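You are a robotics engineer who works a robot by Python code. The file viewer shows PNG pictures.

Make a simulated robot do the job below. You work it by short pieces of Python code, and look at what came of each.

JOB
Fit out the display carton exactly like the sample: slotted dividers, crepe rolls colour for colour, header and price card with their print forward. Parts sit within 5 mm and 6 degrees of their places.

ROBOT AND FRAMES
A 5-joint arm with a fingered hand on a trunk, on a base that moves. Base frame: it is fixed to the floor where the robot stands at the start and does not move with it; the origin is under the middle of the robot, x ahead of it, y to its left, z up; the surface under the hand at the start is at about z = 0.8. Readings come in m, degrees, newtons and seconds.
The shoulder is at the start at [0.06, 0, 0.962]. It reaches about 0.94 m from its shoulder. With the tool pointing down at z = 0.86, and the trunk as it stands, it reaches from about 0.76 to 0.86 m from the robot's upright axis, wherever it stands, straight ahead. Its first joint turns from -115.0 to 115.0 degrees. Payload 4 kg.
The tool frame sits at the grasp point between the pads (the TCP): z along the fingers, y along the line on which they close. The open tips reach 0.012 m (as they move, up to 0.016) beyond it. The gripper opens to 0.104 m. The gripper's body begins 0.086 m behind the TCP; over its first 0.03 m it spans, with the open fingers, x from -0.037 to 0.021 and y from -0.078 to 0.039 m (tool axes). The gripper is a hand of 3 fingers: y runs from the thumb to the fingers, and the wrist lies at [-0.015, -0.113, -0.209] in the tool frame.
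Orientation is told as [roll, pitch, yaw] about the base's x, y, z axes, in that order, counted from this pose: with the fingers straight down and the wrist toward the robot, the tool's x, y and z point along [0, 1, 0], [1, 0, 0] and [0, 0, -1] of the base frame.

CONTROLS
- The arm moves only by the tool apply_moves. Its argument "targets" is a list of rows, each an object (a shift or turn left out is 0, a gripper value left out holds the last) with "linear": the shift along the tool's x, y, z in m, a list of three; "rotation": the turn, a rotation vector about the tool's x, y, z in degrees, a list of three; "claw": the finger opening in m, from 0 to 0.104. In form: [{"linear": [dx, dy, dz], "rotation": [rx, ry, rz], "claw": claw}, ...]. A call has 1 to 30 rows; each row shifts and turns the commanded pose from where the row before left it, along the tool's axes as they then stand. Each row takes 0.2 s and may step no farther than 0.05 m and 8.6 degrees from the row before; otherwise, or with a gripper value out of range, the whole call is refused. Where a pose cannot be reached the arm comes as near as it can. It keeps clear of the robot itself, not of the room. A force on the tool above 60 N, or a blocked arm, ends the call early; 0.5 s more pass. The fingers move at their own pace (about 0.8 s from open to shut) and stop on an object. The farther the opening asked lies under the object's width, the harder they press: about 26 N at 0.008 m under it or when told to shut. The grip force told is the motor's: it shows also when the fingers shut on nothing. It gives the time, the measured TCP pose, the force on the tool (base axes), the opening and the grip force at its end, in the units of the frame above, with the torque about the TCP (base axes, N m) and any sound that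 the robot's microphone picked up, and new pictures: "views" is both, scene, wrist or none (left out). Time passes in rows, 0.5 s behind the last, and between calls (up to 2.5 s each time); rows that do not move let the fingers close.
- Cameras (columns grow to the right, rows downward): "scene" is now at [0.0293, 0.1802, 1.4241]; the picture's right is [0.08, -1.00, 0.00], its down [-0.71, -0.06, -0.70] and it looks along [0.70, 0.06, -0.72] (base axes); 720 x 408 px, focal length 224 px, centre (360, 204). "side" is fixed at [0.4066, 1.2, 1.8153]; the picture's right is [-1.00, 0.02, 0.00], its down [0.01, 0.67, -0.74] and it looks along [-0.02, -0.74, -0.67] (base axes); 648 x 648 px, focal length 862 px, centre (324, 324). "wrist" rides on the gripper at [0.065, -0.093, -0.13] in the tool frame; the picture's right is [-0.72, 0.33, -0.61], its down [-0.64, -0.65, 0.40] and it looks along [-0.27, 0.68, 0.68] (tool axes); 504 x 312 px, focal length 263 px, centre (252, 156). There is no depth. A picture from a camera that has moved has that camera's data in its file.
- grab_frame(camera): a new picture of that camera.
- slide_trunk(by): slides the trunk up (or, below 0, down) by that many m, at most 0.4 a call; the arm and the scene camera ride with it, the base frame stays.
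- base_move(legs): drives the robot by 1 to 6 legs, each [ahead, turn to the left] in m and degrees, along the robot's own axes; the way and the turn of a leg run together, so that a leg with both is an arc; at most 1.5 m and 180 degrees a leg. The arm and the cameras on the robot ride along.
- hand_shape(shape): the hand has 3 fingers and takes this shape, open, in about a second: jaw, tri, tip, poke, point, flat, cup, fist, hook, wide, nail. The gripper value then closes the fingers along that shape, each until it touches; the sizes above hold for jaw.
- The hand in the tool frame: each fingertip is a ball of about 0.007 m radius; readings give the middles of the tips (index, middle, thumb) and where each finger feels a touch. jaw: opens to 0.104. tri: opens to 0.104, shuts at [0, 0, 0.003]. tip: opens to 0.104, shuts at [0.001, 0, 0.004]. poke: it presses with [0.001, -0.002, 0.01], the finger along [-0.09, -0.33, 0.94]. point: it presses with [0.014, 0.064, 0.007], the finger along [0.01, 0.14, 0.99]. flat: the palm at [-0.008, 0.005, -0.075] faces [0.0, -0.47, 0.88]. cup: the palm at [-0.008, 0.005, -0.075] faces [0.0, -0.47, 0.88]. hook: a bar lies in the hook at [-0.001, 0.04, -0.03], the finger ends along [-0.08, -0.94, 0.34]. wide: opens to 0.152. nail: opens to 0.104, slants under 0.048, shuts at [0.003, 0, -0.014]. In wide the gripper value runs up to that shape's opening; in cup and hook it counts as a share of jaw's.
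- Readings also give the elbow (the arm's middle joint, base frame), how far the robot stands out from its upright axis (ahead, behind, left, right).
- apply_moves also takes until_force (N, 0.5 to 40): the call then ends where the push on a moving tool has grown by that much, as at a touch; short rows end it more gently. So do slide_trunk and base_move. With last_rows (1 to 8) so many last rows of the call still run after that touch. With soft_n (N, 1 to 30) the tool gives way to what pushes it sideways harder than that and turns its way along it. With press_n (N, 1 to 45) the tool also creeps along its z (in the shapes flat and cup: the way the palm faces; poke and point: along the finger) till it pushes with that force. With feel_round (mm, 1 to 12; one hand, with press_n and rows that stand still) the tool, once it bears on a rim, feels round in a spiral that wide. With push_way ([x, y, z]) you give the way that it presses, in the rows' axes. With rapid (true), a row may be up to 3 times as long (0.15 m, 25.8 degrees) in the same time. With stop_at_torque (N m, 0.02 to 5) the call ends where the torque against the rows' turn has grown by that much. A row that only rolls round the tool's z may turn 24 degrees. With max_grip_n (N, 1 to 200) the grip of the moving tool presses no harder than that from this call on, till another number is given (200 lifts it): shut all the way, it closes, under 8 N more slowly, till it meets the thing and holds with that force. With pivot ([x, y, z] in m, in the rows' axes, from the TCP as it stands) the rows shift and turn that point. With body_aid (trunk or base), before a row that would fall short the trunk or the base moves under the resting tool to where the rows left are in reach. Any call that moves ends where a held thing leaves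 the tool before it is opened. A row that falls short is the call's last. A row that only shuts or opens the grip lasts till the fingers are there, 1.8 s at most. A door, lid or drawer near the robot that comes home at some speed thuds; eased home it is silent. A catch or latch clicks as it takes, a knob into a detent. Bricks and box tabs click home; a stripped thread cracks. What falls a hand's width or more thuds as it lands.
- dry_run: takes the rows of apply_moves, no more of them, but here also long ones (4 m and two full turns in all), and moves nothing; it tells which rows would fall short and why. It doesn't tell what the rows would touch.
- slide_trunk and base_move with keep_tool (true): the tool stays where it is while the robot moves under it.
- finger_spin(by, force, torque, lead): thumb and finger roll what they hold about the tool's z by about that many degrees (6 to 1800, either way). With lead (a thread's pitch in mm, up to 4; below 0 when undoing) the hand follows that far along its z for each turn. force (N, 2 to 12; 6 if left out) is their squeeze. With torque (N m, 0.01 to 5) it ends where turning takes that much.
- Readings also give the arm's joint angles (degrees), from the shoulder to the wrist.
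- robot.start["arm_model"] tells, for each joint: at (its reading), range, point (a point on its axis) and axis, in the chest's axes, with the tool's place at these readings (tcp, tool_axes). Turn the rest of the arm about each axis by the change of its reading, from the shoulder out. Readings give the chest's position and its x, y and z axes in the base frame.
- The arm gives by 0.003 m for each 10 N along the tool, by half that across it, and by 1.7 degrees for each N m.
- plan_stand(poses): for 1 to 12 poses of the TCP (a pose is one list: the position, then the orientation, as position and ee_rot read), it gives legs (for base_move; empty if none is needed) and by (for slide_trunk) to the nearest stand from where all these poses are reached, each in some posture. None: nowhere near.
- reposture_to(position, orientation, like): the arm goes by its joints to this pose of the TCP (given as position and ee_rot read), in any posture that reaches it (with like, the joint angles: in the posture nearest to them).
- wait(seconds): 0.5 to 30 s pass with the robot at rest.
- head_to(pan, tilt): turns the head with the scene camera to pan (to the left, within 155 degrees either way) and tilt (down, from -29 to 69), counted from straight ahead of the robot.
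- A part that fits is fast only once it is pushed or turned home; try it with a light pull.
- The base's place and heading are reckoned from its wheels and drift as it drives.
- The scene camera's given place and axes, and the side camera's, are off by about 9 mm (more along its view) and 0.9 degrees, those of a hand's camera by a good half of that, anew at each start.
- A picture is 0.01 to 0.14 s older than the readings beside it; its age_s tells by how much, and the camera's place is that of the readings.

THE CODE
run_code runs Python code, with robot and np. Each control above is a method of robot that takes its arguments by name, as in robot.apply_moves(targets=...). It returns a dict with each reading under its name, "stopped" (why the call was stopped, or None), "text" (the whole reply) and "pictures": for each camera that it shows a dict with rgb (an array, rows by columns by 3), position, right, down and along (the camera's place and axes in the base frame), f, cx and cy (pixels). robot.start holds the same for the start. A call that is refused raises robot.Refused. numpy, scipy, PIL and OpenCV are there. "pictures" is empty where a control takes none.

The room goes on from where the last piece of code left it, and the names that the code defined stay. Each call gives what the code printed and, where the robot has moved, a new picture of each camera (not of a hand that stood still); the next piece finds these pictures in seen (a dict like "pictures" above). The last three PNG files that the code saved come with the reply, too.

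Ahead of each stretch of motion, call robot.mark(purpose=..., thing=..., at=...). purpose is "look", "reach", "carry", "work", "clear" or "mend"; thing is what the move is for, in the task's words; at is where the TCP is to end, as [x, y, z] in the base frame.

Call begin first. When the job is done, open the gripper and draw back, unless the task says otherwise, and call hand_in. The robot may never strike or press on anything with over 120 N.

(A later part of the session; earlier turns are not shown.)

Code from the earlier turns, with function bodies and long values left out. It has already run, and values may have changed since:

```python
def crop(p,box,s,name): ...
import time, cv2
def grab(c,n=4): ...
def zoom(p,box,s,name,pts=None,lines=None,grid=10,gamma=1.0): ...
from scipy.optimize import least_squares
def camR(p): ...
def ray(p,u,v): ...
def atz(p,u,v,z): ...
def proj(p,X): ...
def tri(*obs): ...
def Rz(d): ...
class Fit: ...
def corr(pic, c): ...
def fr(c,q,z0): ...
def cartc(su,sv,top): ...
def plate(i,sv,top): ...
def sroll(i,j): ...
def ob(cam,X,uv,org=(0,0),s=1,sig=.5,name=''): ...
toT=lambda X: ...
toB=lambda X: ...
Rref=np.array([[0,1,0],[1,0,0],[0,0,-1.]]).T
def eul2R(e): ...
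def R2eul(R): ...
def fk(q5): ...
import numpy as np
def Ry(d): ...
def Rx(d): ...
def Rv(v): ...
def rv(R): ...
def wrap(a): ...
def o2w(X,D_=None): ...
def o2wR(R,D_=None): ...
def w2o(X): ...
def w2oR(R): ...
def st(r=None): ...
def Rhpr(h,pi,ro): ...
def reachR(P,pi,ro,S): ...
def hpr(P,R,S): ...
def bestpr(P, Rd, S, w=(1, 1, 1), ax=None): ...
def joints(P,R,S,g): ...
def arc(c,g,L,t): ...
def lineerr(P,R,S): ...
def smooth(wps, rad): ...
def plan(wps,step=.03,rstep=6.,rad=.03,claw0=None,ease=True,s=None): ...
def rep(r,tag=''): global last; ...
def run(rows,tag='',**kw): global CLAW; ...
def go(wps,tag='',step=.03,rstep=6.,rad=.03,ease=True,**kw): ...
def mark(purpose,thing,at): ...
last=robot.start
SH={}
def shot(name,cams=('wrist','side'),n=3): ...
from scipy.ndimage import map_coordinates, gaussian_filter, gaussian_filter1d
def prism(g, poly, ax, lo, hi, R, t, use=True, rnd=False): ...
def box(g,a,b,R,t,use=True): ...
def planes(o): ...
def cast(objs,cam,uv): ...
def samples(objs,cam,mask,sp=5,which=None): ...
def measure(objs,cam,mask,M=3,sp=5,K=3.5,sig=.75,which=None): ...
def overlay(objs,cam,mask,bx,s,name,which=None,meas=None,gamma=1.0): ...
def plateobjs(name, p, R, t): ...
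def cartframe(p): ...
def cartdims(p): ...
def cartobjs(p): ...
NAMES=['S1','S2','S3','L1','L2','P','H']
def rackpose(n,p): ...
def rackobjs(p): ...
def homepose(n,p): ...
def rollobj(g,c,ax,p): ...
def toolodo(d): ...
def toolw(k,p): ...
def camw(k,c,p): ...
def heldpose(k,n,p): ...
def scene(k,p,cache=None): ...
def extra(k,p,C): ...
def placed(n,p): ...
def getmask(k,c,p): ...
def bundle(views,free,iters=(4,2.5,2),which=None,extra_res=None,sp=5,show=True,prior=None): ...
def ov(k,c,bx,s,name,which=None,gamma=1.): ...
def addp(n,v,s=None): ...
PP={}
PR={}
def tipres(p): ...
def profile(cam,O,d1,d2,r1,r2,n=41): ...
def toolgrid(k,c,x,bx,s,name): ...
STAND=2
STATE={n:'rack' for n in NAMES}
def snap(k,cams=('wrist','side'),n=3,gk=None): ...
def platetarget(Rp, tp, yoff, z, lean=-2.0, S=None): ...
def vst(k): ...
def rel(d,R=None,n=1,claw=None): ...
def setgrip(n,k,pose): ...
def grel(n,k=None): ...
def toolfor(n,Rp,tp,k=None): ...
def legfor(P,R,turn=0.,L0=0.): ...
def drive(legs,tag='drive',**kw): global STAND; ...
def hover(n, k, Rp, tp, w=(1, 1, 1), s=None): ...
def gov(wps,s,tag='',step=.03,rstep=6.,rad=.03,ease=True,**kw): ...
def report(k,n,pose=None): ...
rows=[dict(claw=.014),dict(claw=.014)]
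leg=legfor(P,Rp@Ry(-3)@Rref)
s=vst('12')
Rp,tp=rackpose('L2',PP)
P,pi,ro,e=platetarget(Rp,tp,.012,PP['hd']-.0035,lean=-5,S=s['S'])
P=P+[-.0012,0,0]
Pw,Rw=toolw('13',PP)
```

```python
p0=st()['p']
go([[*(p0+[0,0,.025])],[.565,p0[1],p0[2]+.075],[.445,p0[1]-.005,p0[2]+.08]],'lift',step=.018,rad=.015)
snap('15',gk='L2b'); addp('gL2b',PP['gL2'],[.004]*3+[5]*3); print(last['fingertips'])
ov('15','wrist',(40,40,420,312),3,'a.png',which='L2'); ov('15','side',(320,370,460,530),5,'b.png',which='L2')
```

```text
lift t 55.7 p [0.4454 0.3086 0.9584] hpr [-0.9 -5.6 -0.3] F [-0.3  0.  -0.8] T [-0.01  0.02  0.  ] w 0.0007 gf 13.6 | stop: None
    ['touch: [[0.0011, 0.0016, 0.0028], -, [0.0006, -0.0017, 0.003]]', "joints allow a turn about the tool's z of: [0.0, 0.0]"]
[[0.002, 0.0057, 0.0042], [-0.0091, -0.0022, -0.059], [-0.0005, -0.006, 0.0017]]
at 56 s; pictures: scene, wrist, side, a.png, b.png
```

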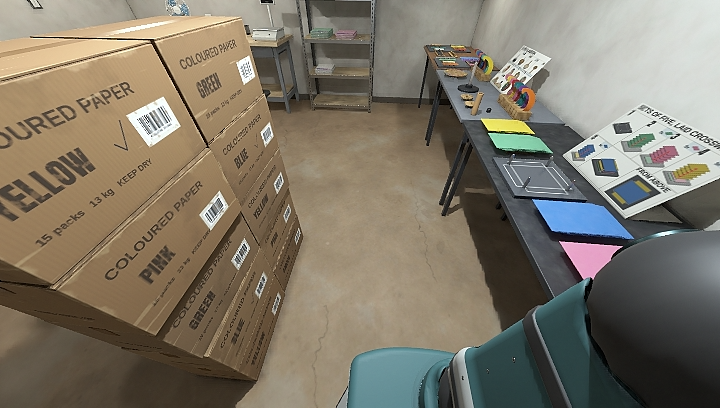

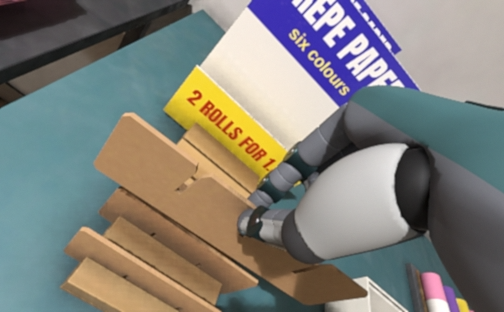

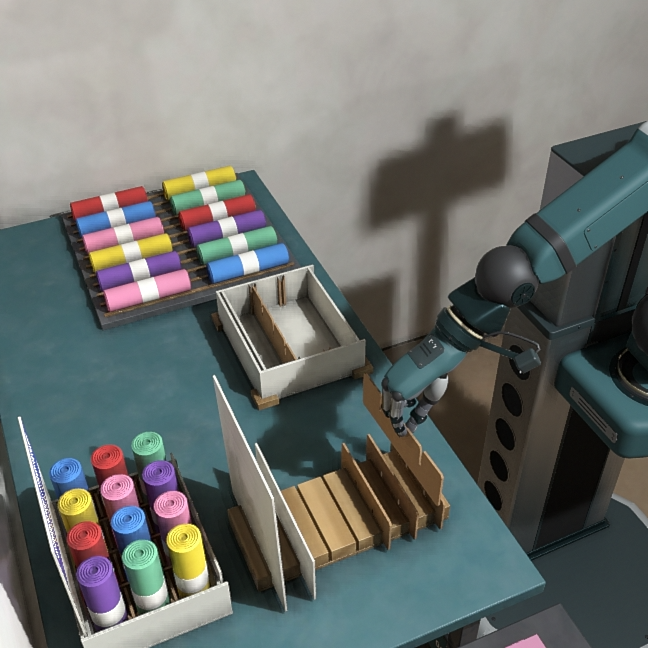

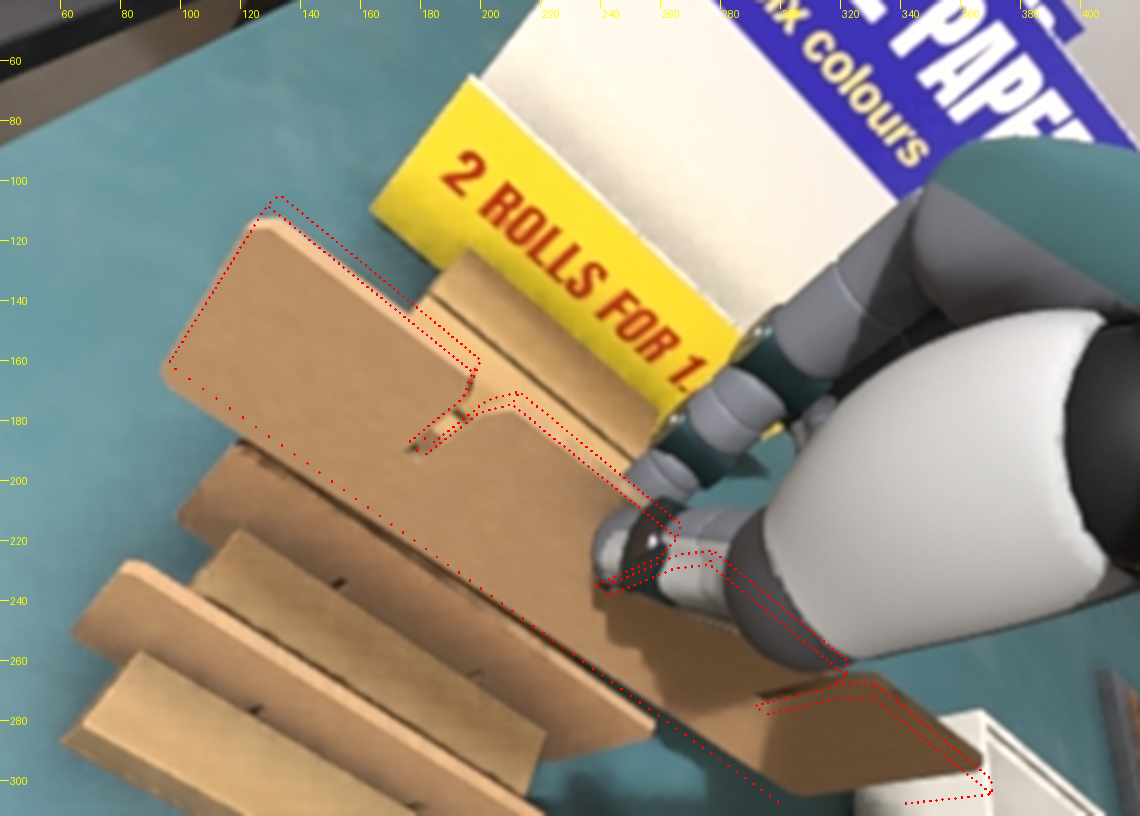

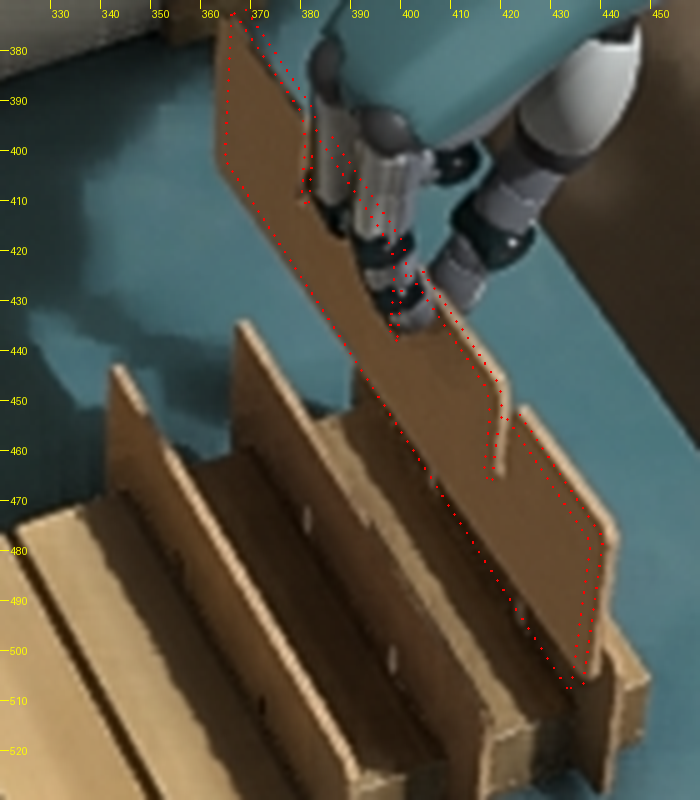

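```python
PP['gL2b']=PP['gL2']+[0,0,0,0,0,1.8]
bundle([('15','wrist'),('15','side')],['e15','gL2b'],iters=(5,3,2),prior={'e15':(np.zeros(6),np.array([.001]*3+[.1]*3))})
t0=time.time()
views=[('0','side'),('5','side'),('0','wrist'),('2','wrist'),('3','wrist'),('4','wrist'),('5','wrist'),('8','wrist'),('9','wrist'),('9','side'),('11','wrist'),('12','wrist'),('12','side'),('15','wrist'),('15','side')]
free=['side','wrist','z0','cart','cd','gp','pitch','rack','rp','rb','zb','Ls','Ll','Lp','Lh','hd','hp','hh','D1','D2','D3','D4','gL1b','gL2b','hL1']+['r'+n for n in NAMES]+['e'+k for k in ('0','2','3','4','5','8','9','11','12','15')]
PP['td']=.0032; PP['tc']=.0032
bundle(views,free,iters=(2,),extra_res=tipres,sp=8,show=False); print(time.time()-t0)
for n in ('side','wrist','z0','cart','cd','gp','pitch','rack','zb','Ls','Ll','Lp','Lh','hd','hp','hh','D2','D3','D4','hL1','gL2b','rS1','rS2','rS3','rP','rH'): print(n,np.round(PP[n],4),end='; ')
print([(k,(PP['e'+k][:3]*1e3).round(1)) for k in ('0','2','3','4','5','8','9','11','12','15')])
D=PP['D4'].copy(); report('15','L2')
Rh,th=homepose('L2',PP); P,R=toolfor('L2',Rh,th,'15'); leg=legfor(P,R)
```

```text
e15 [-0.0008 -0.      0.001   0.0112 -0.0427  0.0093] +- [0.0001 0.0002 0.0003 0.0727 0.065  0.0449]
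gL2b [0.0001 0.0009 0.0008 0.7066 0.3376 2.8389] +- [0.0001 0.0002 0.0003 0.1839 0.144  0.0831]
[('15', 'wrist', 508, 0.23), ('15', 'side', 763, 0.18)]
[('0', 'side', 438, 0.08), ('5', 'side', 411, 0.09), ('0', 'wrist', 147, 0.15), ('2', 'wrist', 275, 0.13), ('3', 'wrist', 324, 0.17), ('4', 'wrist', 329, 0.19), ('5', 'wrist', 204, 0.13), ('8', 'wrist', 183, 0.17), ('9', 'wrist', 186, 0.14), ('9', 'side', 454, 0.09), ('11', 'wrist', 208, 0.1), ('12', 'wrist', 200, 0.16), ('12', 'side', 425, 0.09), ('15', 'wrist', 326, 0.15), ('15', 'side', 472, 0.1)]
38.903430700302124
side [-0.004   0.0027 -0.0001  0.3143 -0.2593  0.4722]; wrist [-0.0047 -0.0013  0.0091  0.0121 -0.0987  0.2049]; z0 0.802; cart [ 0.4668 -0.0566 -0.111 ]; cd [0.1808 0.2173 0.0686]; gp 0.0044; pitch 0.053; rack [ 0.538   0.3035 -0.189 ]; zb 0.0056; Ls 0.1523; Ll 0.2049; Lp 0.2048; Lh 0.2057; hd 0.0609; hp 0.0869; hh 0.2385; D2 [-0.0001  0.0015 -1.5   ]; D3 [ 0.0004  0.0015 -1.4188]; D4 [-0.0007  0.0016 -1.6711]; hL1 [-0.0005  0.0003 -0.0001  0.0151  0.0715 -0.1308]; gL2b [-0.      0.0009  0.0003  0.7027  0.1305  2.7932]; rS1 [ 0.0001 -0.0001 -0.0331  0.2468]; rS2 [ 0.0003 -0.0001 -0.0984  0.1436]; rS3 [ 0.0003  0.0001  0.023  -0.0626]; rP [-0.0001 -0.0004 -0.0371  0.2209]; rH [-0.0001 -0.0006 -0.0052  1.4855]; [('0', array([-0. ,  0.1, -0.5])), ('2', array([ 0.1,  0.4, -0.8])), ('3', array([-0.1, -0.4, -0.7])), ('4', array([-0.4, -0. ,  0.9])), ('5', array([0.4, 0. , 0.1])), ('8', array([ 0.3, -0.7,  0.1])), ('9', array([-0.2,  0.3,  0.2])), ('11', array([-0.1,  0.4, -0.1])), ('12', array([ 0.3, -0. ,  0.3])), ('15', array([-0.3,  0. ,  0.6]))]
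L2 rel home mm [  5.1 354.6  93.8] deg [ 0.55 -0.52  2.52] ends [array([  0.6, 354.5,  94.7]), array([  9.6, 354.7,  92.8])]
leg -0.3315 0.0 -> base [-0.0002 -0.0912  0.9625] 90.5 joints [ 94.23   1.02 136.93  -0.11  -0.89   0.32]
at 56 s; pictures: none, as the robot has not moved
```

```python
def localize(k,gk=None,cams=('wrist','side'),iters=(4,2),also=(),show=False):
    global D
    free=['D%d'%STAND,'e'+k]+(['g'+gk] if gk else [])
    for a in also: free.append('e'+a)
    bundle([(x,c) for x in list(also)+[k] for c in cams],free,iters=iters,show=show); D=PP['D%d'%STAND].copy(); print('D',D,'e',(PP['e'+k][:3]*1e3).round(1),('g',PP['g'+gk]) if gk else '')
drive([leg]); snap('16',gk='L2c'); addp('gL2c',PP['gL2b'],[.001]*3+[2]*3)
localize('16','L2c'); report('16','L2')
Rh,th=homepose('L2',PP)
P,pi,ro,s=hover('L2','16',Rh,th+[0,0,.073],w=(.5,1,2))
gov([[*P,pi,ro]],s,'hover',step=.015)
snap('17',gk='L2c'); localize('17','L2c',also=['16'],iters=(2,)); report('17','L2')
```

```text
drive t 57.9 p [ 0.4486 -0.0104  0.9576] hpr [-0.5 -5.5  0.4] F [-0.2 -0.5 -0.1] T [-0.01 -0.06 -0.01] w 0.0007 gf 14.4 | stop: None
    ['touch: [[0.0007, 0.0021, 0.0035], -, [0.0014, -0.001, 0.0033]]']
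   base [ 0.0016 -0.0814  0.9626] 90.56
[('16', 'wrist', 324, 0.22), ('16', 'side', 795, 0.11)]
D [-0.001   0.0054 -2.1841] e [-0.   0.   0.8] ('g', array([-0.0001,  0.001 ,  0.0003,  0.746 ,  0.2909,  2.8499]))
L2 rel home mm [ 8.8 35.5 93.6] deg [ 0.7  -0.25  1.74] ends [array([ 5.7, 35.5, 94.8]), array([11.9, 35.6, 92.3])]
target [ 0.4397 -0.0442  0.9372] -5.4 -3.0 left error (in-plane, lean, yaw) [-1.39  0.04 -0.07]
hover t 59.0 p [ 0.4397 -0.0443  0.9386] hpr [-5.1 -5.3 -2.7] F [0.1 0.4 0.9] T [-0.   -0.01 -0.01] w 0.0007 gf 14.1 | stop: None
    ['touch: [[0.0002, 0.0018, 0.0031], -, [0.0012, -0.0007, 0.0036]]', "joints allow a turn about the tool's z of: [0.0, 0.0]"]
[('16', 'wrist', 323, 0.24), ('16', 'side', 793, 0.11), ('17', 'wrist', 360, 0.24), ('17', 'side', 808, 0.1)]
D [-0.001   0.0044 -2.0047] e [0.  0.4 0.3] ('g', array([ 0.0001,  0.001 , -0.0001,  0.7804,  0.3005,  2.8342]))
L2 rel home mm [ 0.4  1.  73.1] deg [-1.3   0.18  0.28] ends [array([-0.1,  1. , 70.8]), array([ 0.9,  1. , 75.4])]
at 59 s; pictures: scene, wrist, side
```

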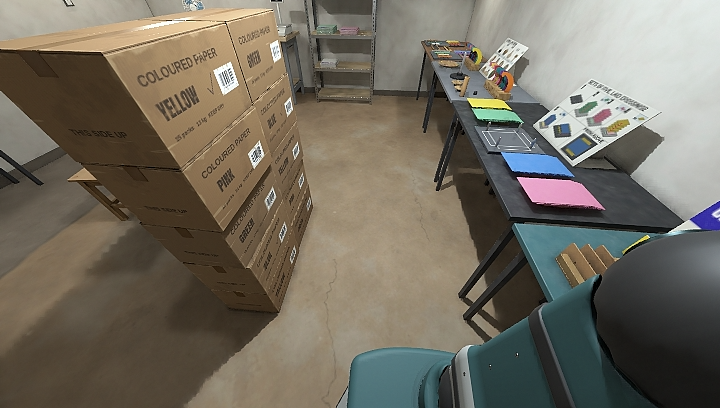

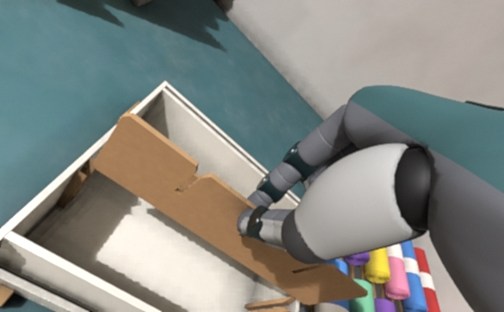

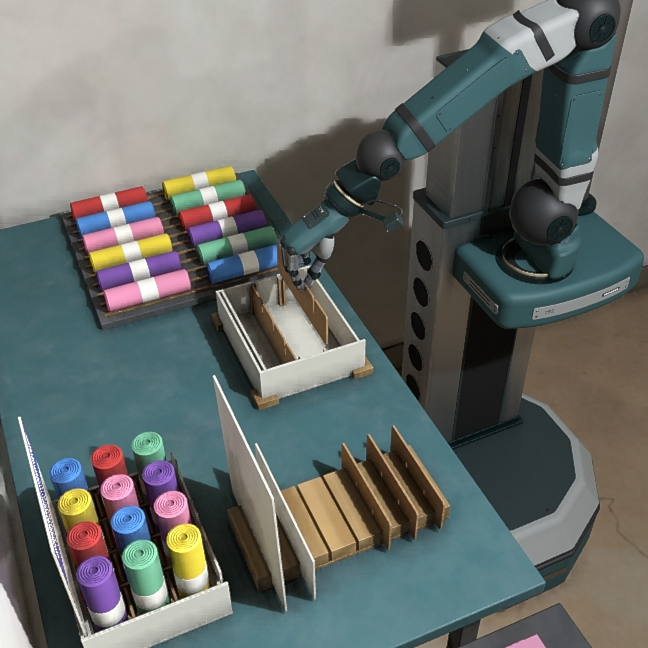

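```python
Pw,Rw=toolw('17',PP)
run(rel([-.0004,-.0016,-.003],Rw,1)+rel([0,0,-.0715],Rw,14),'insert',until_force=3.5)
snap('18',gk='L2d'); addp('gL2d',PP['gL2c'],[.002]*3+[3]*3)
bundle([('18','wrist'),('18','side')],['e18','gL2d'],iters=(3,2),show=False); report('18','L2')
ov('18','wrist',(0,20,400,312),3,'a.png')
```

```text
insert t 61.8 p [ 0.4396 -0.0474  0.8914] hpr [-5.5 -5.3 -3.3] F [0.3 0.3 0.8] T [-0.05  0.01  0.  ] w 0.0011 gf 14.3 | stop: stopped in row 11: the force on the tool changed by as much as was asked; the commanded pose now lies on the row's line, as far along as the tool got
    ['touch: [[0.0009, 0.0018, 0.0035], -, [0.0002, -0.0008, 0.0023]]', "joints allow a turn about the tool's z of: [0.0, 0.0]", "stopped in row 11: the force on the tool changed by as much as was asked; the commanded pose now lies on the row's line, as far along as the tool got"]
[('18', 'wrist', 353, 0.3), ('18', 'side', 790, 0.1)]
L2 rel home mm [ 0.7 -3.4 26.8] deg [-2.71  1.37 -0.9 ] ends [array([ 2.3, -3.6, 21.9]), array([-0.8, -3.3, 31.6])]
at 62 s; pictures: scene, wrist, side, a.png
```

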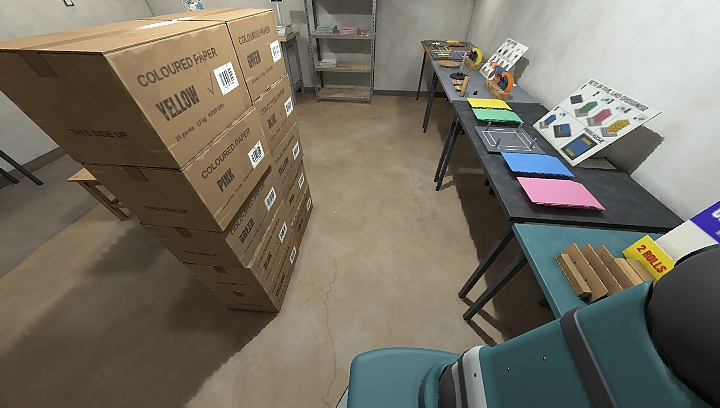

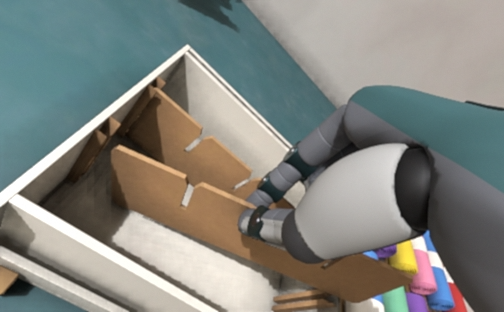

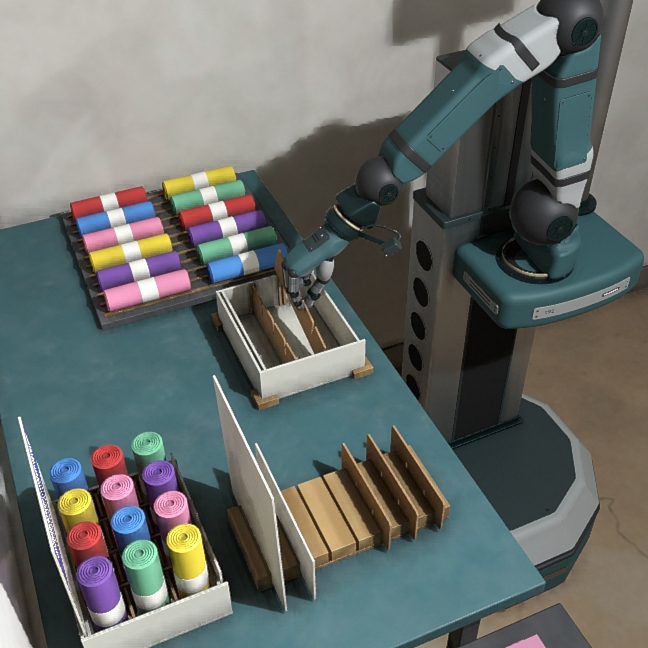

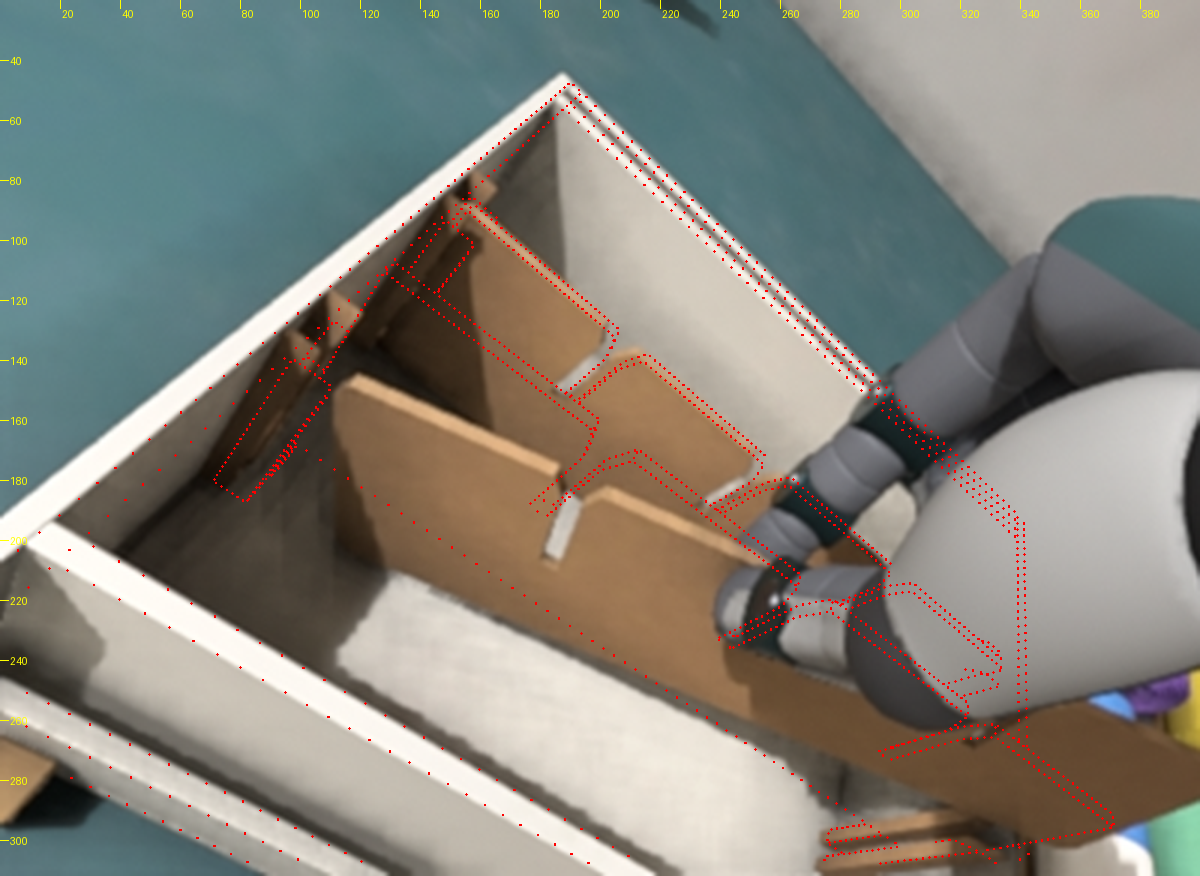

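```python
PP['e18']=np.zeros(6)
bundle([('18','wrist')],['e18'],iters=(5,3,2),which=('C','L1'),prior={'e18':(np.zeros(6),np.array([.003]*3+[.2]*3))})
def pivot_g(g,n,ang,pv):
    # turn the held plate in its plane about the point pv (plate frame)
    R=Rv(g[3:]); R2=R@Rx(ang); return np.r_[g[:3]+R@pv-R2@pv,rv(R2)]
best=[]
for ang in (-14,-17,-20,-23):
    PP['gL2d']=pivot_g(PP['gL2c'],'L2',ang,np.array([0,.012,.056]))
    E,x,nn,wt,dl=measure(scene('18',PP),camw('18','wrist',PP),getmask('18','wrist',PP),M=5,which='L2',sig=.8); best.append((wt[np.abs(dl)<3].sum(),ang))
print(best); PP['gL2d']=pivot_g(PP['gL2c'],'L2',max(best)[1],np.array([0,.012,.056]))
bundle([('18','wrist'),('18','side')],['gL2d'],iters=(5,3,2),which='L2',prior={'gL2d':(PP['gL2d'].copy(),np.array([.005]*3+[5]*3))}); report('18','L2')
Rp,tp=heldpose('18','L2',PP); Rh,th=homepose('L2',PP); Pw,Rw=toolw('18',PP); print('pinch in plate frame',(Pw+Rw@[.0007,0,.003]-tp)@Rp,'tcp rel home',(Pw-th)@Rh)
ov('18','wrist',(0,20,440,312),3,'a.png'); ov('18','side',(240,235,375,375),8,'b.png')
```

```text
e18 [ 0.0005  0.0007  0.0015 -0.1363  0.3926  0.3886] +- [0.0001 0.0001 0.0002 0.1202 0.0548 0.0574]
[('18', 'wrist', 319, 0.15)]
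[(np.float64(39.1015585797066), -14), (np.float64(56.25641577664293), -17), (np.float64(75.24879482940514), -20), (np.float64(45.31641720736572), -23)]
gL2d [  0.0017  -0.0174   0.0065 -18.5684   0.3268   3.4009] +- [0.0003 0.0002 0.0005 0.283  0.402  0.1396]
[('18', 'wrist', 83, 0.14), ('18', 'side', 26, 0.23)]
L2 rel home mm [  0.5 -20.3  34.9] deg [-20.87   0.89   1.09] ends [array([ -1.7, -27.1,  -1.6]), array([  2.7, -13.6,  71.4])]
pinch in plate frame [-0.0015  0.012   0.0562] tcp rel home [-0.0009  0.0103  0.0862]
at 62 s; pictures: a.png, b.png
```

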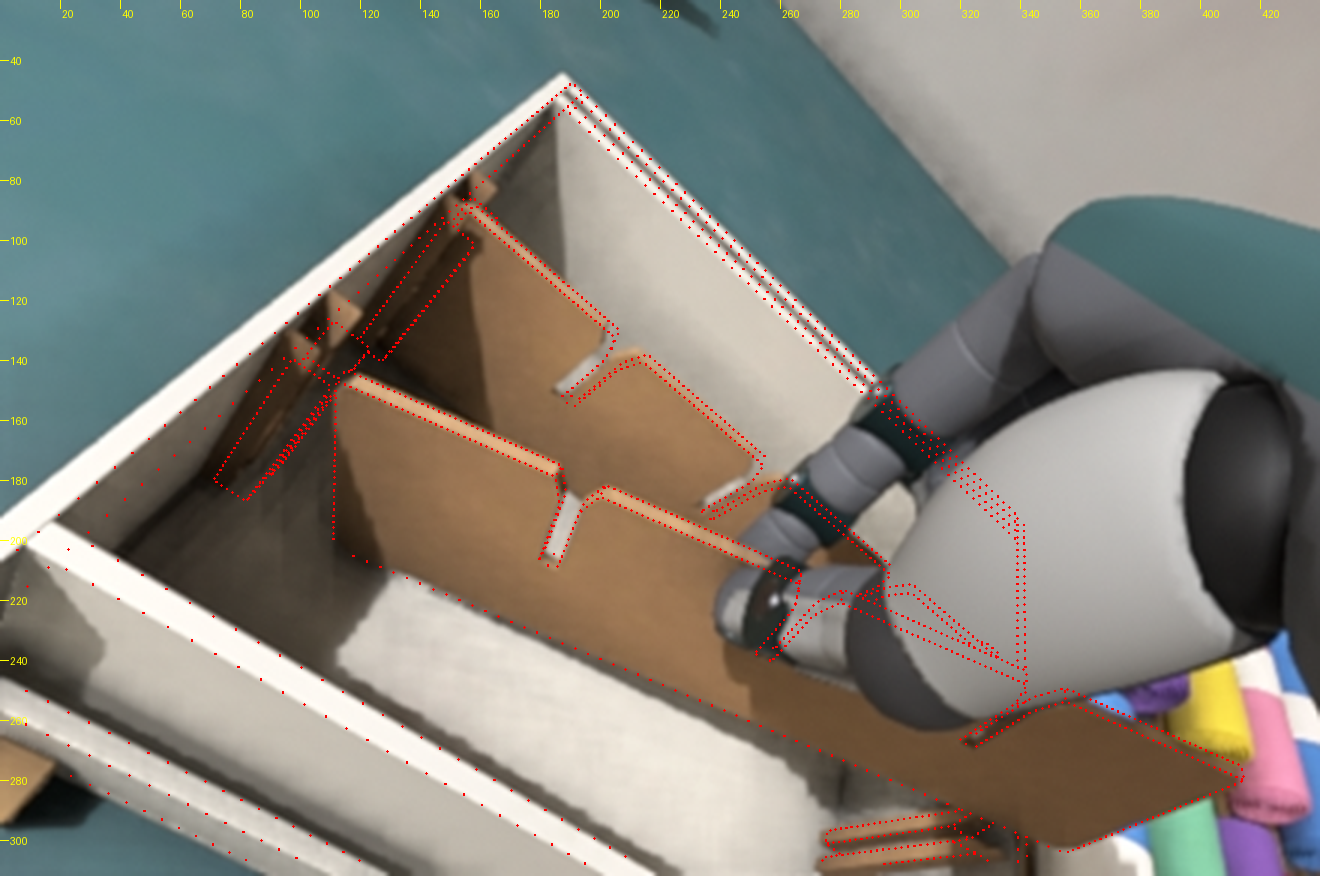

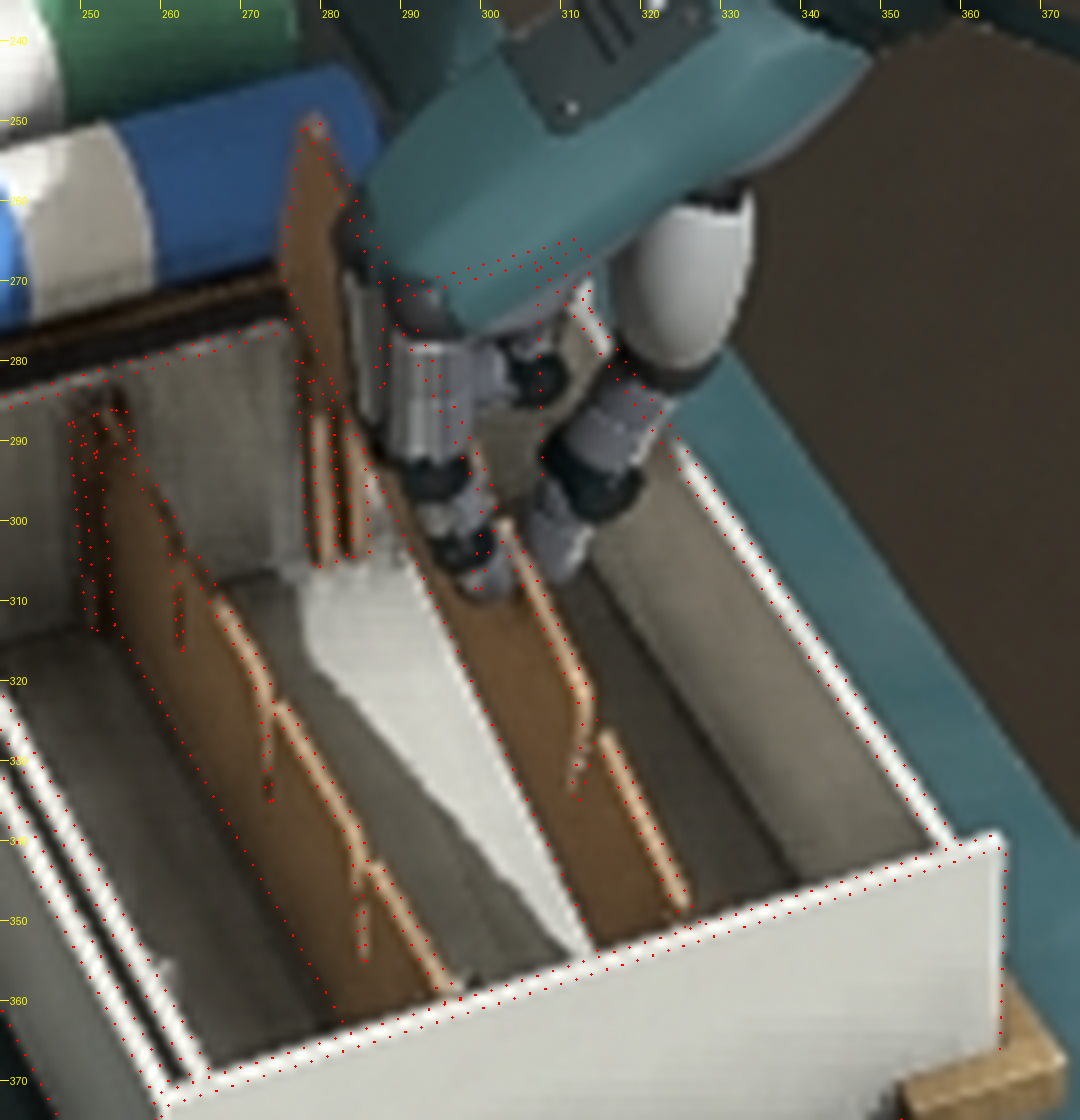

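```python
def score(k,c,which=None,M=3):
    E,x,nn,wt,dl=measure(scene(k,PP),camw(k,c,PP),getmask(k,c,PP),M=M,sp=6,sig=.8 if c=='wrist' else .6,K=3.5 if c=='wrist' else 2.75,which=which)
    return float((wt*np.exp(-(dl/.6)**2)).sum())
def coarse(k,name,idx,rng,cams=('wrist',),which=None,steps=None):
    # grid search on plain edge strength over the parameters PP[name][idx]
    import itertools
    base=PP[name].copy(); data=[]
    for c in cams:
        cam=camw(k,c,PP); objs=scene(k,PP); E,x,nn=samples(objs,cam,getmask(k,c,PP),4,which)
        if not len(E): continue
        V=np.vstack([o['V'] for o in objs]); a,b=E[:,0].astype(int),E[:,1].astype(int); J=[]
        for i,r in zip(idx,rng):
            h=np.abs(r).max()*.1; PP[name]=base.copy(); PP[name][i]+=h; V2=np.vstack([o['V'] for o in scene(k,PP)])
            J.append((proj(camw(k,c,PP),V2[a]+(V2[b]-V2[a])*E[:,2:])-x)/h); PP[name]=base.copy()
        im=cam['rgb'].astype(float); gx=gaussian_filter(im,(.6,.6,0),order=(0,1,0)); gy=gaussian_filter(im,(.6,.6,0),order=(1,0,0))
        data.append((x,nn,np.array(J),(gx*gx).sum(2),(gx*gy).sum(2),(gy*gy).sum(2)))
    G=np.array(list(itertools.product(*rng))); sc=np.zeros(len(G))
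    for x,nn,J,xx,xy,yy in data:
        for j in range(0,len(G),500):
            q=x[None]+np.einsum('gi,ink->gnk',G[j:j+500],J)-.5; f=lambda A:map_coordinates(A,[q[...,1],q[...,0]],order=1)
            g=np.sqrt(np.maximum(0,f(xx)*nn[:,0]**2+2*f(xy)*nn[:,0]*nn[:,1]+f(yy)*nn[:,1]**2)); sc[j:j+500]+=np.sqrt(np.minimum(g,60)).sum(1)
    b=G[sc.argmax()]; PP[name]=base.copy(); PP[name][list(idx)]+=b; far=np.any(np.abs(G-b)>np.array([3.1*(r[1]-r[0]) for r in rng]),1)
    print('coarse',name,b,'best %.0f next %.0f median %.0f'%(sc.max(),sc[far].max() if far.any() else 0,np.median(sc))); return b
mm=lambda a,s=.75: np.arange(-a,a+1e-6,s)*1e-3
PP['e18']=np.zeros(6); PP['D5']=np.array([-.0007,.0016,-1.67])
coarse('18','D5',(0,1,2),(mm(9),mm(9),np.arange(-1,1.01,.25)),which=('C','L1'))
for k in ('16','17'): PP['e'+k]=np.zeros(6)
bundle([(k,'wrist') for k in ('16','17','18')],['D5','e16','e17','e18'],iters=(2,2),which=('C','L1','B','S','P','H'))
bundle([(k,c) for k in ('16','17','18') for c in ('wrist','side')],['D5','e16','e17','e18','gL2c','gL2d'],iters=(3,2),prior={'gL2d':(PP['gL2d'].copy(),np.array([.005]*3+[5]*3))})
D=PP['D5'].copy(); report('17','L2'); report('18','L2')
ov('18','wrist',(0,20,440,312),3,'a.png'); ov('17','wrist',(0,60,400,312),3,'b.png')
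```

```text
coarse D5 [ 0.     -0.0053  0.25  ] best 3330 next 3217 median 1857
D5 [-0.0007 -0.0035 -1.449 ] +- [0.0004 0.0005 0.0512]
e16 [ 0.     -0.0004  0.0007  0.0086 -0.0396 -0.0489] +- [0.0004 0.0004 0.0002 0.0517 0.0696 0.0531]
e17 [-0.0002  0.      0.     -0.0015  0.1044  0.0344] +- [0.0004 0.0004 0.0002 0.064  0.0553 0.0557]
e18 [0.0002 0.0004 0.0006 0.0111 0.1145 0.0195] +- [0.0004 0.0004 0.0001 0.0661 0.0463 0.054 ]
[('16', 'wrist', 209, 0.12), ('17', 'wrist', 293, 0.09), ('18', 'wrist', 404, 0.18)]
D5 [-0.0008 -0.0035 -1.4483] +- [0.0004 0.0005 0.0512]
e16 [-0.0001 -0.0005  0.0008  0.0014 -0.0468 -0.0498] +- [0.0004 0.0004 0.0002 0.0523 0.069  0.053 ]
e17 [-0.0001  0.0001 -0.     -0.0023  0.1101  0.0386] +- [0.0004 0.0004 0.0002 0.0639 0.0559 0.0558]
e18 [0.0001 0.0004 0.0007 0.0116 0.0967 0.0155] +- [0.0004 0.0004 0.0001 0.0657 0.046  0.054 ]
gL2c [0.0001 0.0009 0.0003 0.5633 0.2183 2.823 ] +- [0.0001 0.0001 0.0002 0.1381 0.1108 0.0774]
gL2d [  0.0017  -0.017    0.0076 -18.5477  -0.3943   3.5186] +- [0.0002 0.0002 0.0004 0.2569 0.2709 0.13  ]
[('16', 'wrist', 344, 0.13), ('16', 'side', 797, 0.11), ('17', 'wrist', 423, 0.13), ('17', 'side', 809, 0.1), ('18', 'wrist', 497, 0.13), ('18', 'side', 792, 0.1)]
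L2 rel home mm [ 1.  -3.  73.1] deg [-1.41  0.11  0.71] ends [array([-0.3, -3. , 70.6]), array([ 2.3, -2.9, 75.6])]
L2 rel home mm [  1.1 -23.7  35.1] deg [-20.72  -0.16   1.35] ends [array([ -1.2, -30.4,  -1.2]), array([  3.5, -17. ,  71.3])]
at 62 s; pictures: a.png, b.png
```

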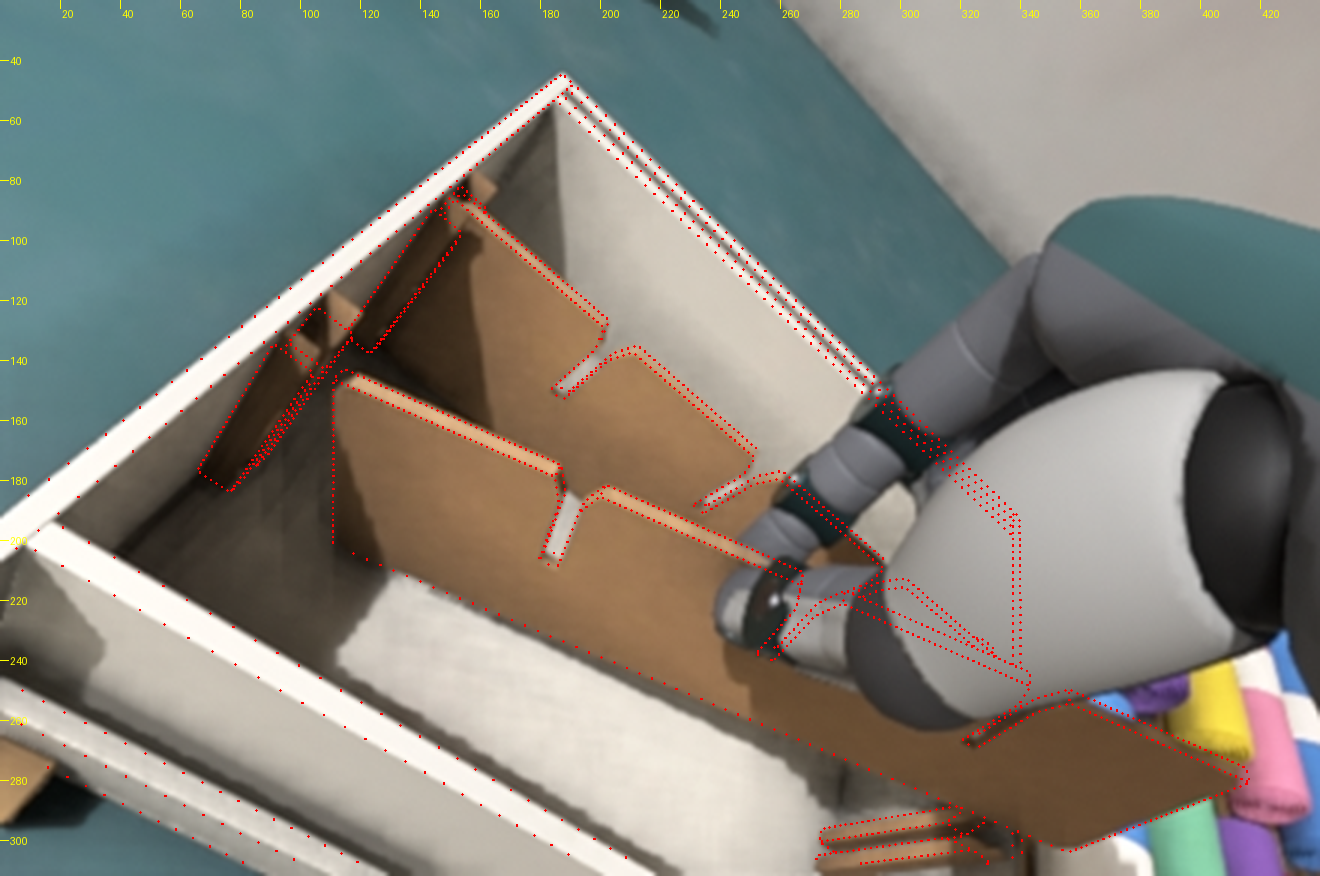

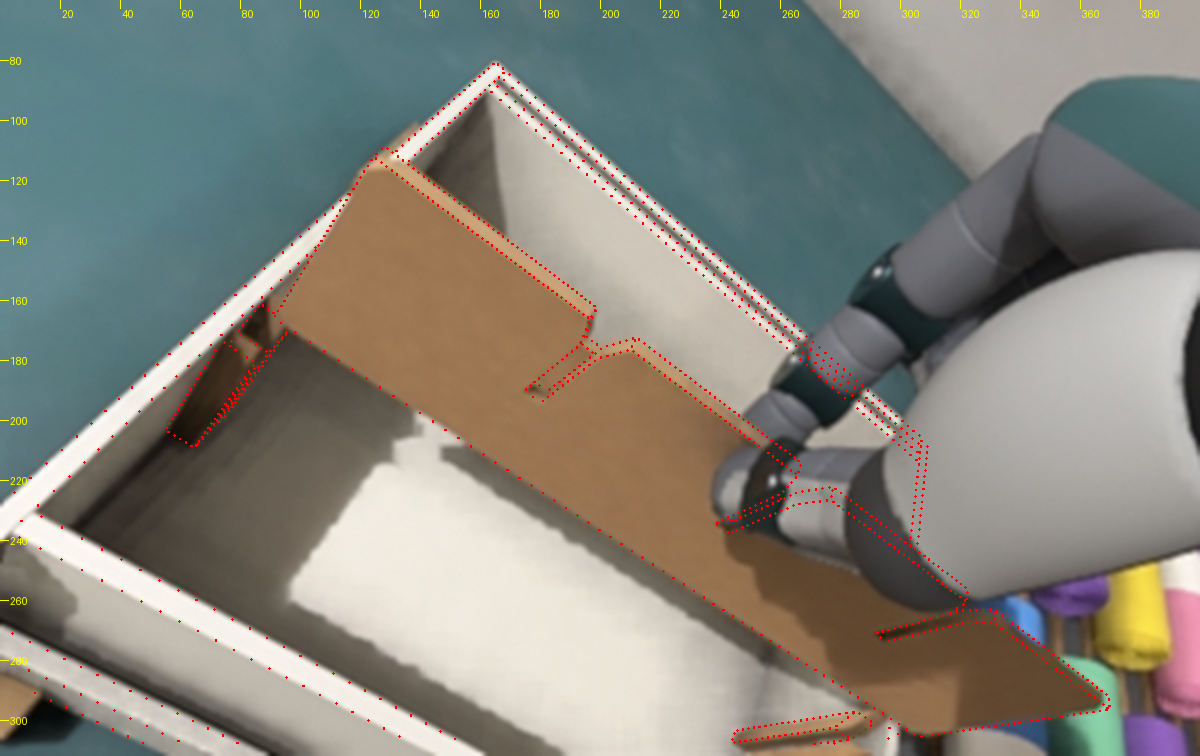

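```python
s=vst('18'); Rg,tg=grel('L2','18'); Rh,th=homepose('L2',PP); Rp,tp=heldpose('18','L2',PP); q=(s['p']+s['R']@[.0007,0,.003]-tp)@Rp; print('pinch',q)
Pf=th+Rh@[0,q[1],q[2]+.076]
o=least_squares(lambda x:(reachR(Pf,x[0],x[1],s['S'])@Rg[:,0]-Rh[:,0]),[-5,-3]); pi,ro=o.x; print(pi,ro)
rim=PP['z0']+PP['cd'][2]; vL=th[1]+.052; zl=rim+q[2]+.003
mark('mend','long slotted divider',[th[0],vL,zl])
p0=s['p']
gov([[p0[0],p0[1],rim+.096],[th[0],vL,rim+.096,pi,ro]],s,'lift out',step=.018,rad=.008)
snap('19',gk='L2d'); localize('19','L2d',iters=(3,2)); report('19','L2')
```

```text
pinch [-0.0008  0.012   0.0551]
-5.2183605048630195 -0.5179736524929384
lift out t 63.9 p [ 0.4401 -0.0047  0.9679] hpr [ 0.9 -5.2 -0.5] F [-0.4  1.3  0.7] T [ 0.    0.   -0.05] w 0.0018 gf 14.2 | stop: None
    ['touch: [[0.0014, 0.0017, 0.0029], -, [0.0013, -0.0004, 0.0025]]', "joints allow a turn about the tool's z of: [0.0, 0.0]"]
[('19', 'wrist', 323, 0.15), ('19', 'side', 799, 0.12)]
D [-0.0008 -0.0035 -1.5517] e [-0.  -0.  -0.2] ('g', array([ 0.0006, -0.0049, -0.001 , -5.4222,  0.9536,  2.3491]))
L2 rel home mm [  1.6  34.9 101.3] deg [-5.93  0.73  3.81] ends [array([-5.2, 34.1, 90.8]), array([  8.5,  35.7, 111.8])]
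at 64 s; pictures: scene, wrist, side
```

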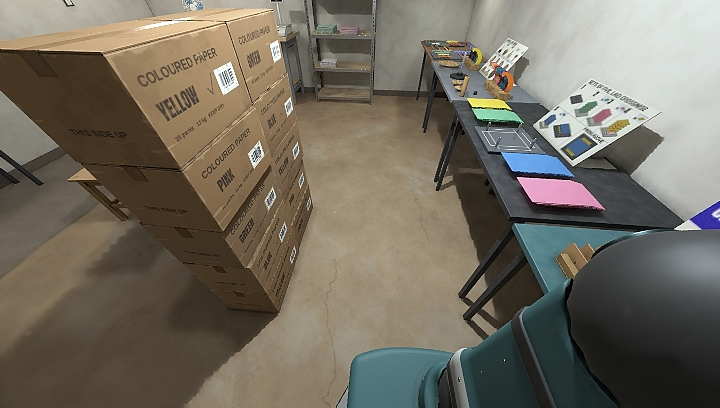

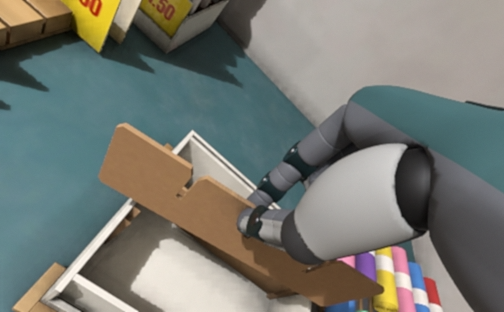

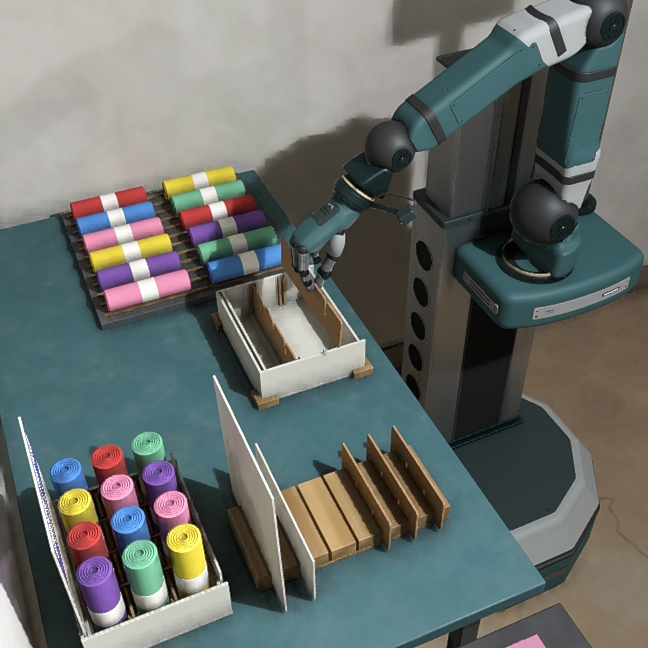

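```python
bundle([('19','wrist'),('19','side')],['e19','gL2d'],iters=(3,2),prior={'gL2d':(PP['gL2d'].copy(),np.array([.005]*3+[5]*3))}); report('19','L2')
ov('19','wrist',(20,90,420,312),3,'a.png')
P,R=toolfor('L2',Rh,th+[0,0,.074],'19'); leg=legfor(P,R)
```

```text
e19 [-0.      0.     -0.0001 -0.1227  0.0241 -0.0063] +- [0.0001 0.0001 0.0002 0.0464 0.0682 0.0278]
gL2d [ 0.     -0.0055  0.0017 -6.2789  1.037   2.6492] +- [0.0002 0.0002 0.0004 0.2093 0.1623 0.12  ]
[('19', 'wrist', 383, 0.12), ('19', 'side', 802, 0.12)]
L2 rel home mm [  1.1  34.3 104.1] deg [-6.8  0.8  4.1] ends [array([-6.3, 33.3, 92. ]), array([  8.5,  35.3, 116.2])]
leg -0.0703 0.0 -> base [ 0.0024 -0.1569  0.9626] 90.7 joints [ 86.73  -8.09 132.87  11.95   9.37   0.35]
at 64 s; pictures: a.png
```

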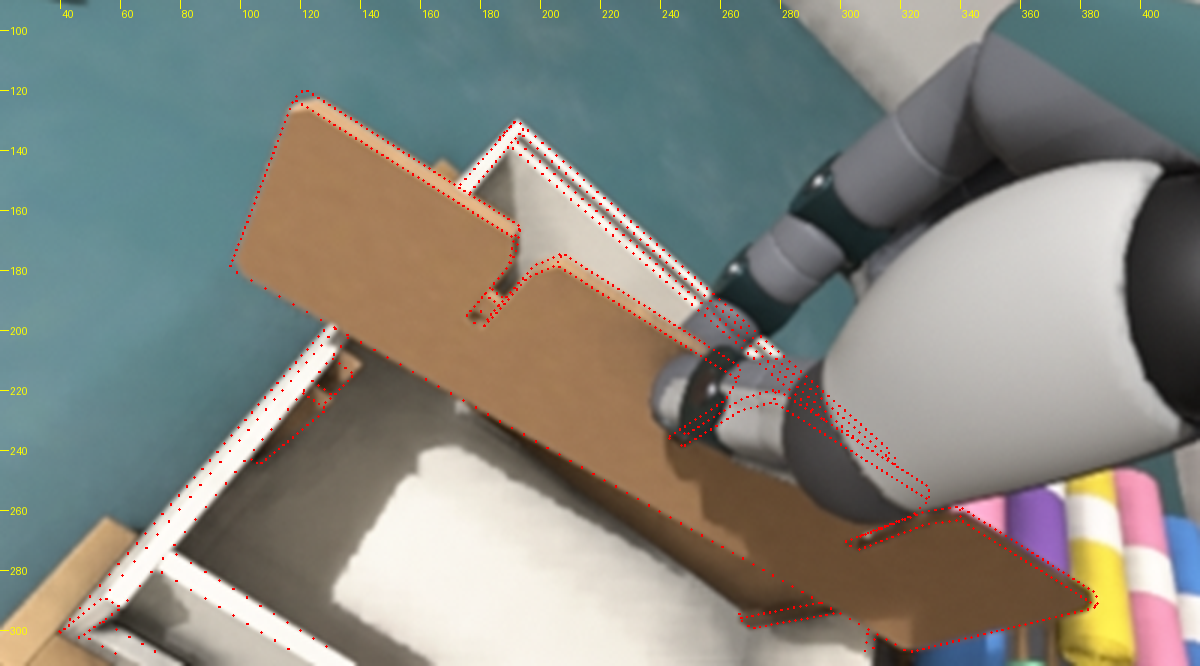

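```python
def localize(k,gk=None,cams=('wrist','side'),iters=(2,2),also=(),show=False,search=(9,9,1.),which=None):
    global D
    n='D%d'%STAND; free=[n,'e'+k]+(['g'+gk] if gk else [])
    if search:
        # search the tool's own shift and turn, then hand it to the drift
        P0,R0_=toolw(k,PP); held=[x for x,w in SH[k]['state'].items() if w=='held']
        wh=tuple(['C','B','R']+[x for x in NAMES if x not in held])
        coarse(k,'e'+k,(0,1,5),(mm(search[0]),mm(search[1]),np.arange(-search[2],search[2]+.01,.25)),which=wh)
        e=PP['e'+k].copy(); PP['e'+k]=np.zeros(6); PP[n]=PP[n]+[0,0,e[5]]; P1,_=toolw(k,PP); PP[n]=PP[n]+np.r_[(P0+e[:3]-P1)[:2],0]
    for a in also: free.append('e'+a)
    bundle([(x,c) for x in list(also)+[k] for c in cams],free,iters=iters,show=show,which=which); D=PP[n].copy(); print('D',D,'e',(PP['e'+k][:3]*1e3).round(1),('g',PP['g'+gk]) if gk else '')
drive([leg]); snap('20',gk='L2e'); addp('gL2e',PP['gL2d'],[.001]*3+[2]*3)
localize('20','L2e',iters=(3,2)); report('20','L2')
P,pi,ro,s=hover('L2','20',Rh,th+[0,0,.073],w=(.5,1,2))
mark('mend','long slotted divider',P-[0,0,.073])
gov([[*(P+[0,0,.012]),pi,ro],[*P]],s,'hover',step=.015,rad=.008)
snap('21',gk='L2e'); localize('21','L2e',also=['20'],iters=(2,2),search=None); report('21','L2')
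ov('21','wrist',(0,60,420,312),3,'a.png')
```

```text
drive t 65.2 p [ 0.4412 -0.078   0.9674] hpr [ 0.7 -5.3 -0.3] F [0.2 0.6 0. ] T [ 0.05 -0.02  0.01] w 0.0018 gf 13.1 | stop: None
    ['touch: [[0.0008, 0.0017, 0.0024], -, [0.0013, -0.001, 0.0034]]']
   base [ 0.0034 -0.1588  0.9614] 90.58
coarse e20 [0.     0.0015 0.25  ] best 2969 next 2842 median 1845
[('20', 'wrist', 465, 0.1), ('20', 'side', 834, 0.11)]
D [-0.0012 -0.0025 -1.4596] e [-0.   0.   0.4] ('g', array([ 0.0001, -0.0056,  0.002 , -6.2611,  0.6053,  2.629 ]))
L2 rel home mm [  1.9 -36.3 104.2] deg [-6.5   0.37  4.02] ends [array([ -5.3, -37.2,  92.6]), array([  9.1, -35.4, 115.7])]
target [ 0.4393 -0.0462  0.9374] -5.84 9.51 left error (in-plane, lean, yaw) [0.08 0.   0.  ]
hover t 66.5 p [ 0.4391 -0.0458  0.9374] hpr [ 3.9 -5.9  9.2] F [-1.   1.4 -0.5] T [0.02 0.02 0.04] w 0.0018 gf 14.2 | stop: None
    ['touch: [[0.0008, 0.0015, 0.0031], -, [0.0009, -0.0002, 0.0027]]', "joints allow a turn about the tool's z of: [0.0, 0.0]"]
[('20', 'wrist', 465, 0.1), ('20', 'side', 833, 0.11), ('21', 'wrist', 408, 0.11), ('21', 'side', 806, 0.11)]
D [-0.0008 -0.0016 -1.5438] e [0.3 0.1 0.4] ('g', array([-0.0002, -0.0055,  0.0022, -6.247 ,  0.8639,  2.6679]))
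L2 rel home mm [ 0.   0.6 73.8] deg [-0.    0.17 -0.  ] ends [array([ 0.1,  0.6, 73.7]), array([ 0. ,  0.6, 73.8])]
at 66 s; pictures: scene, wrist, side, a.png
```

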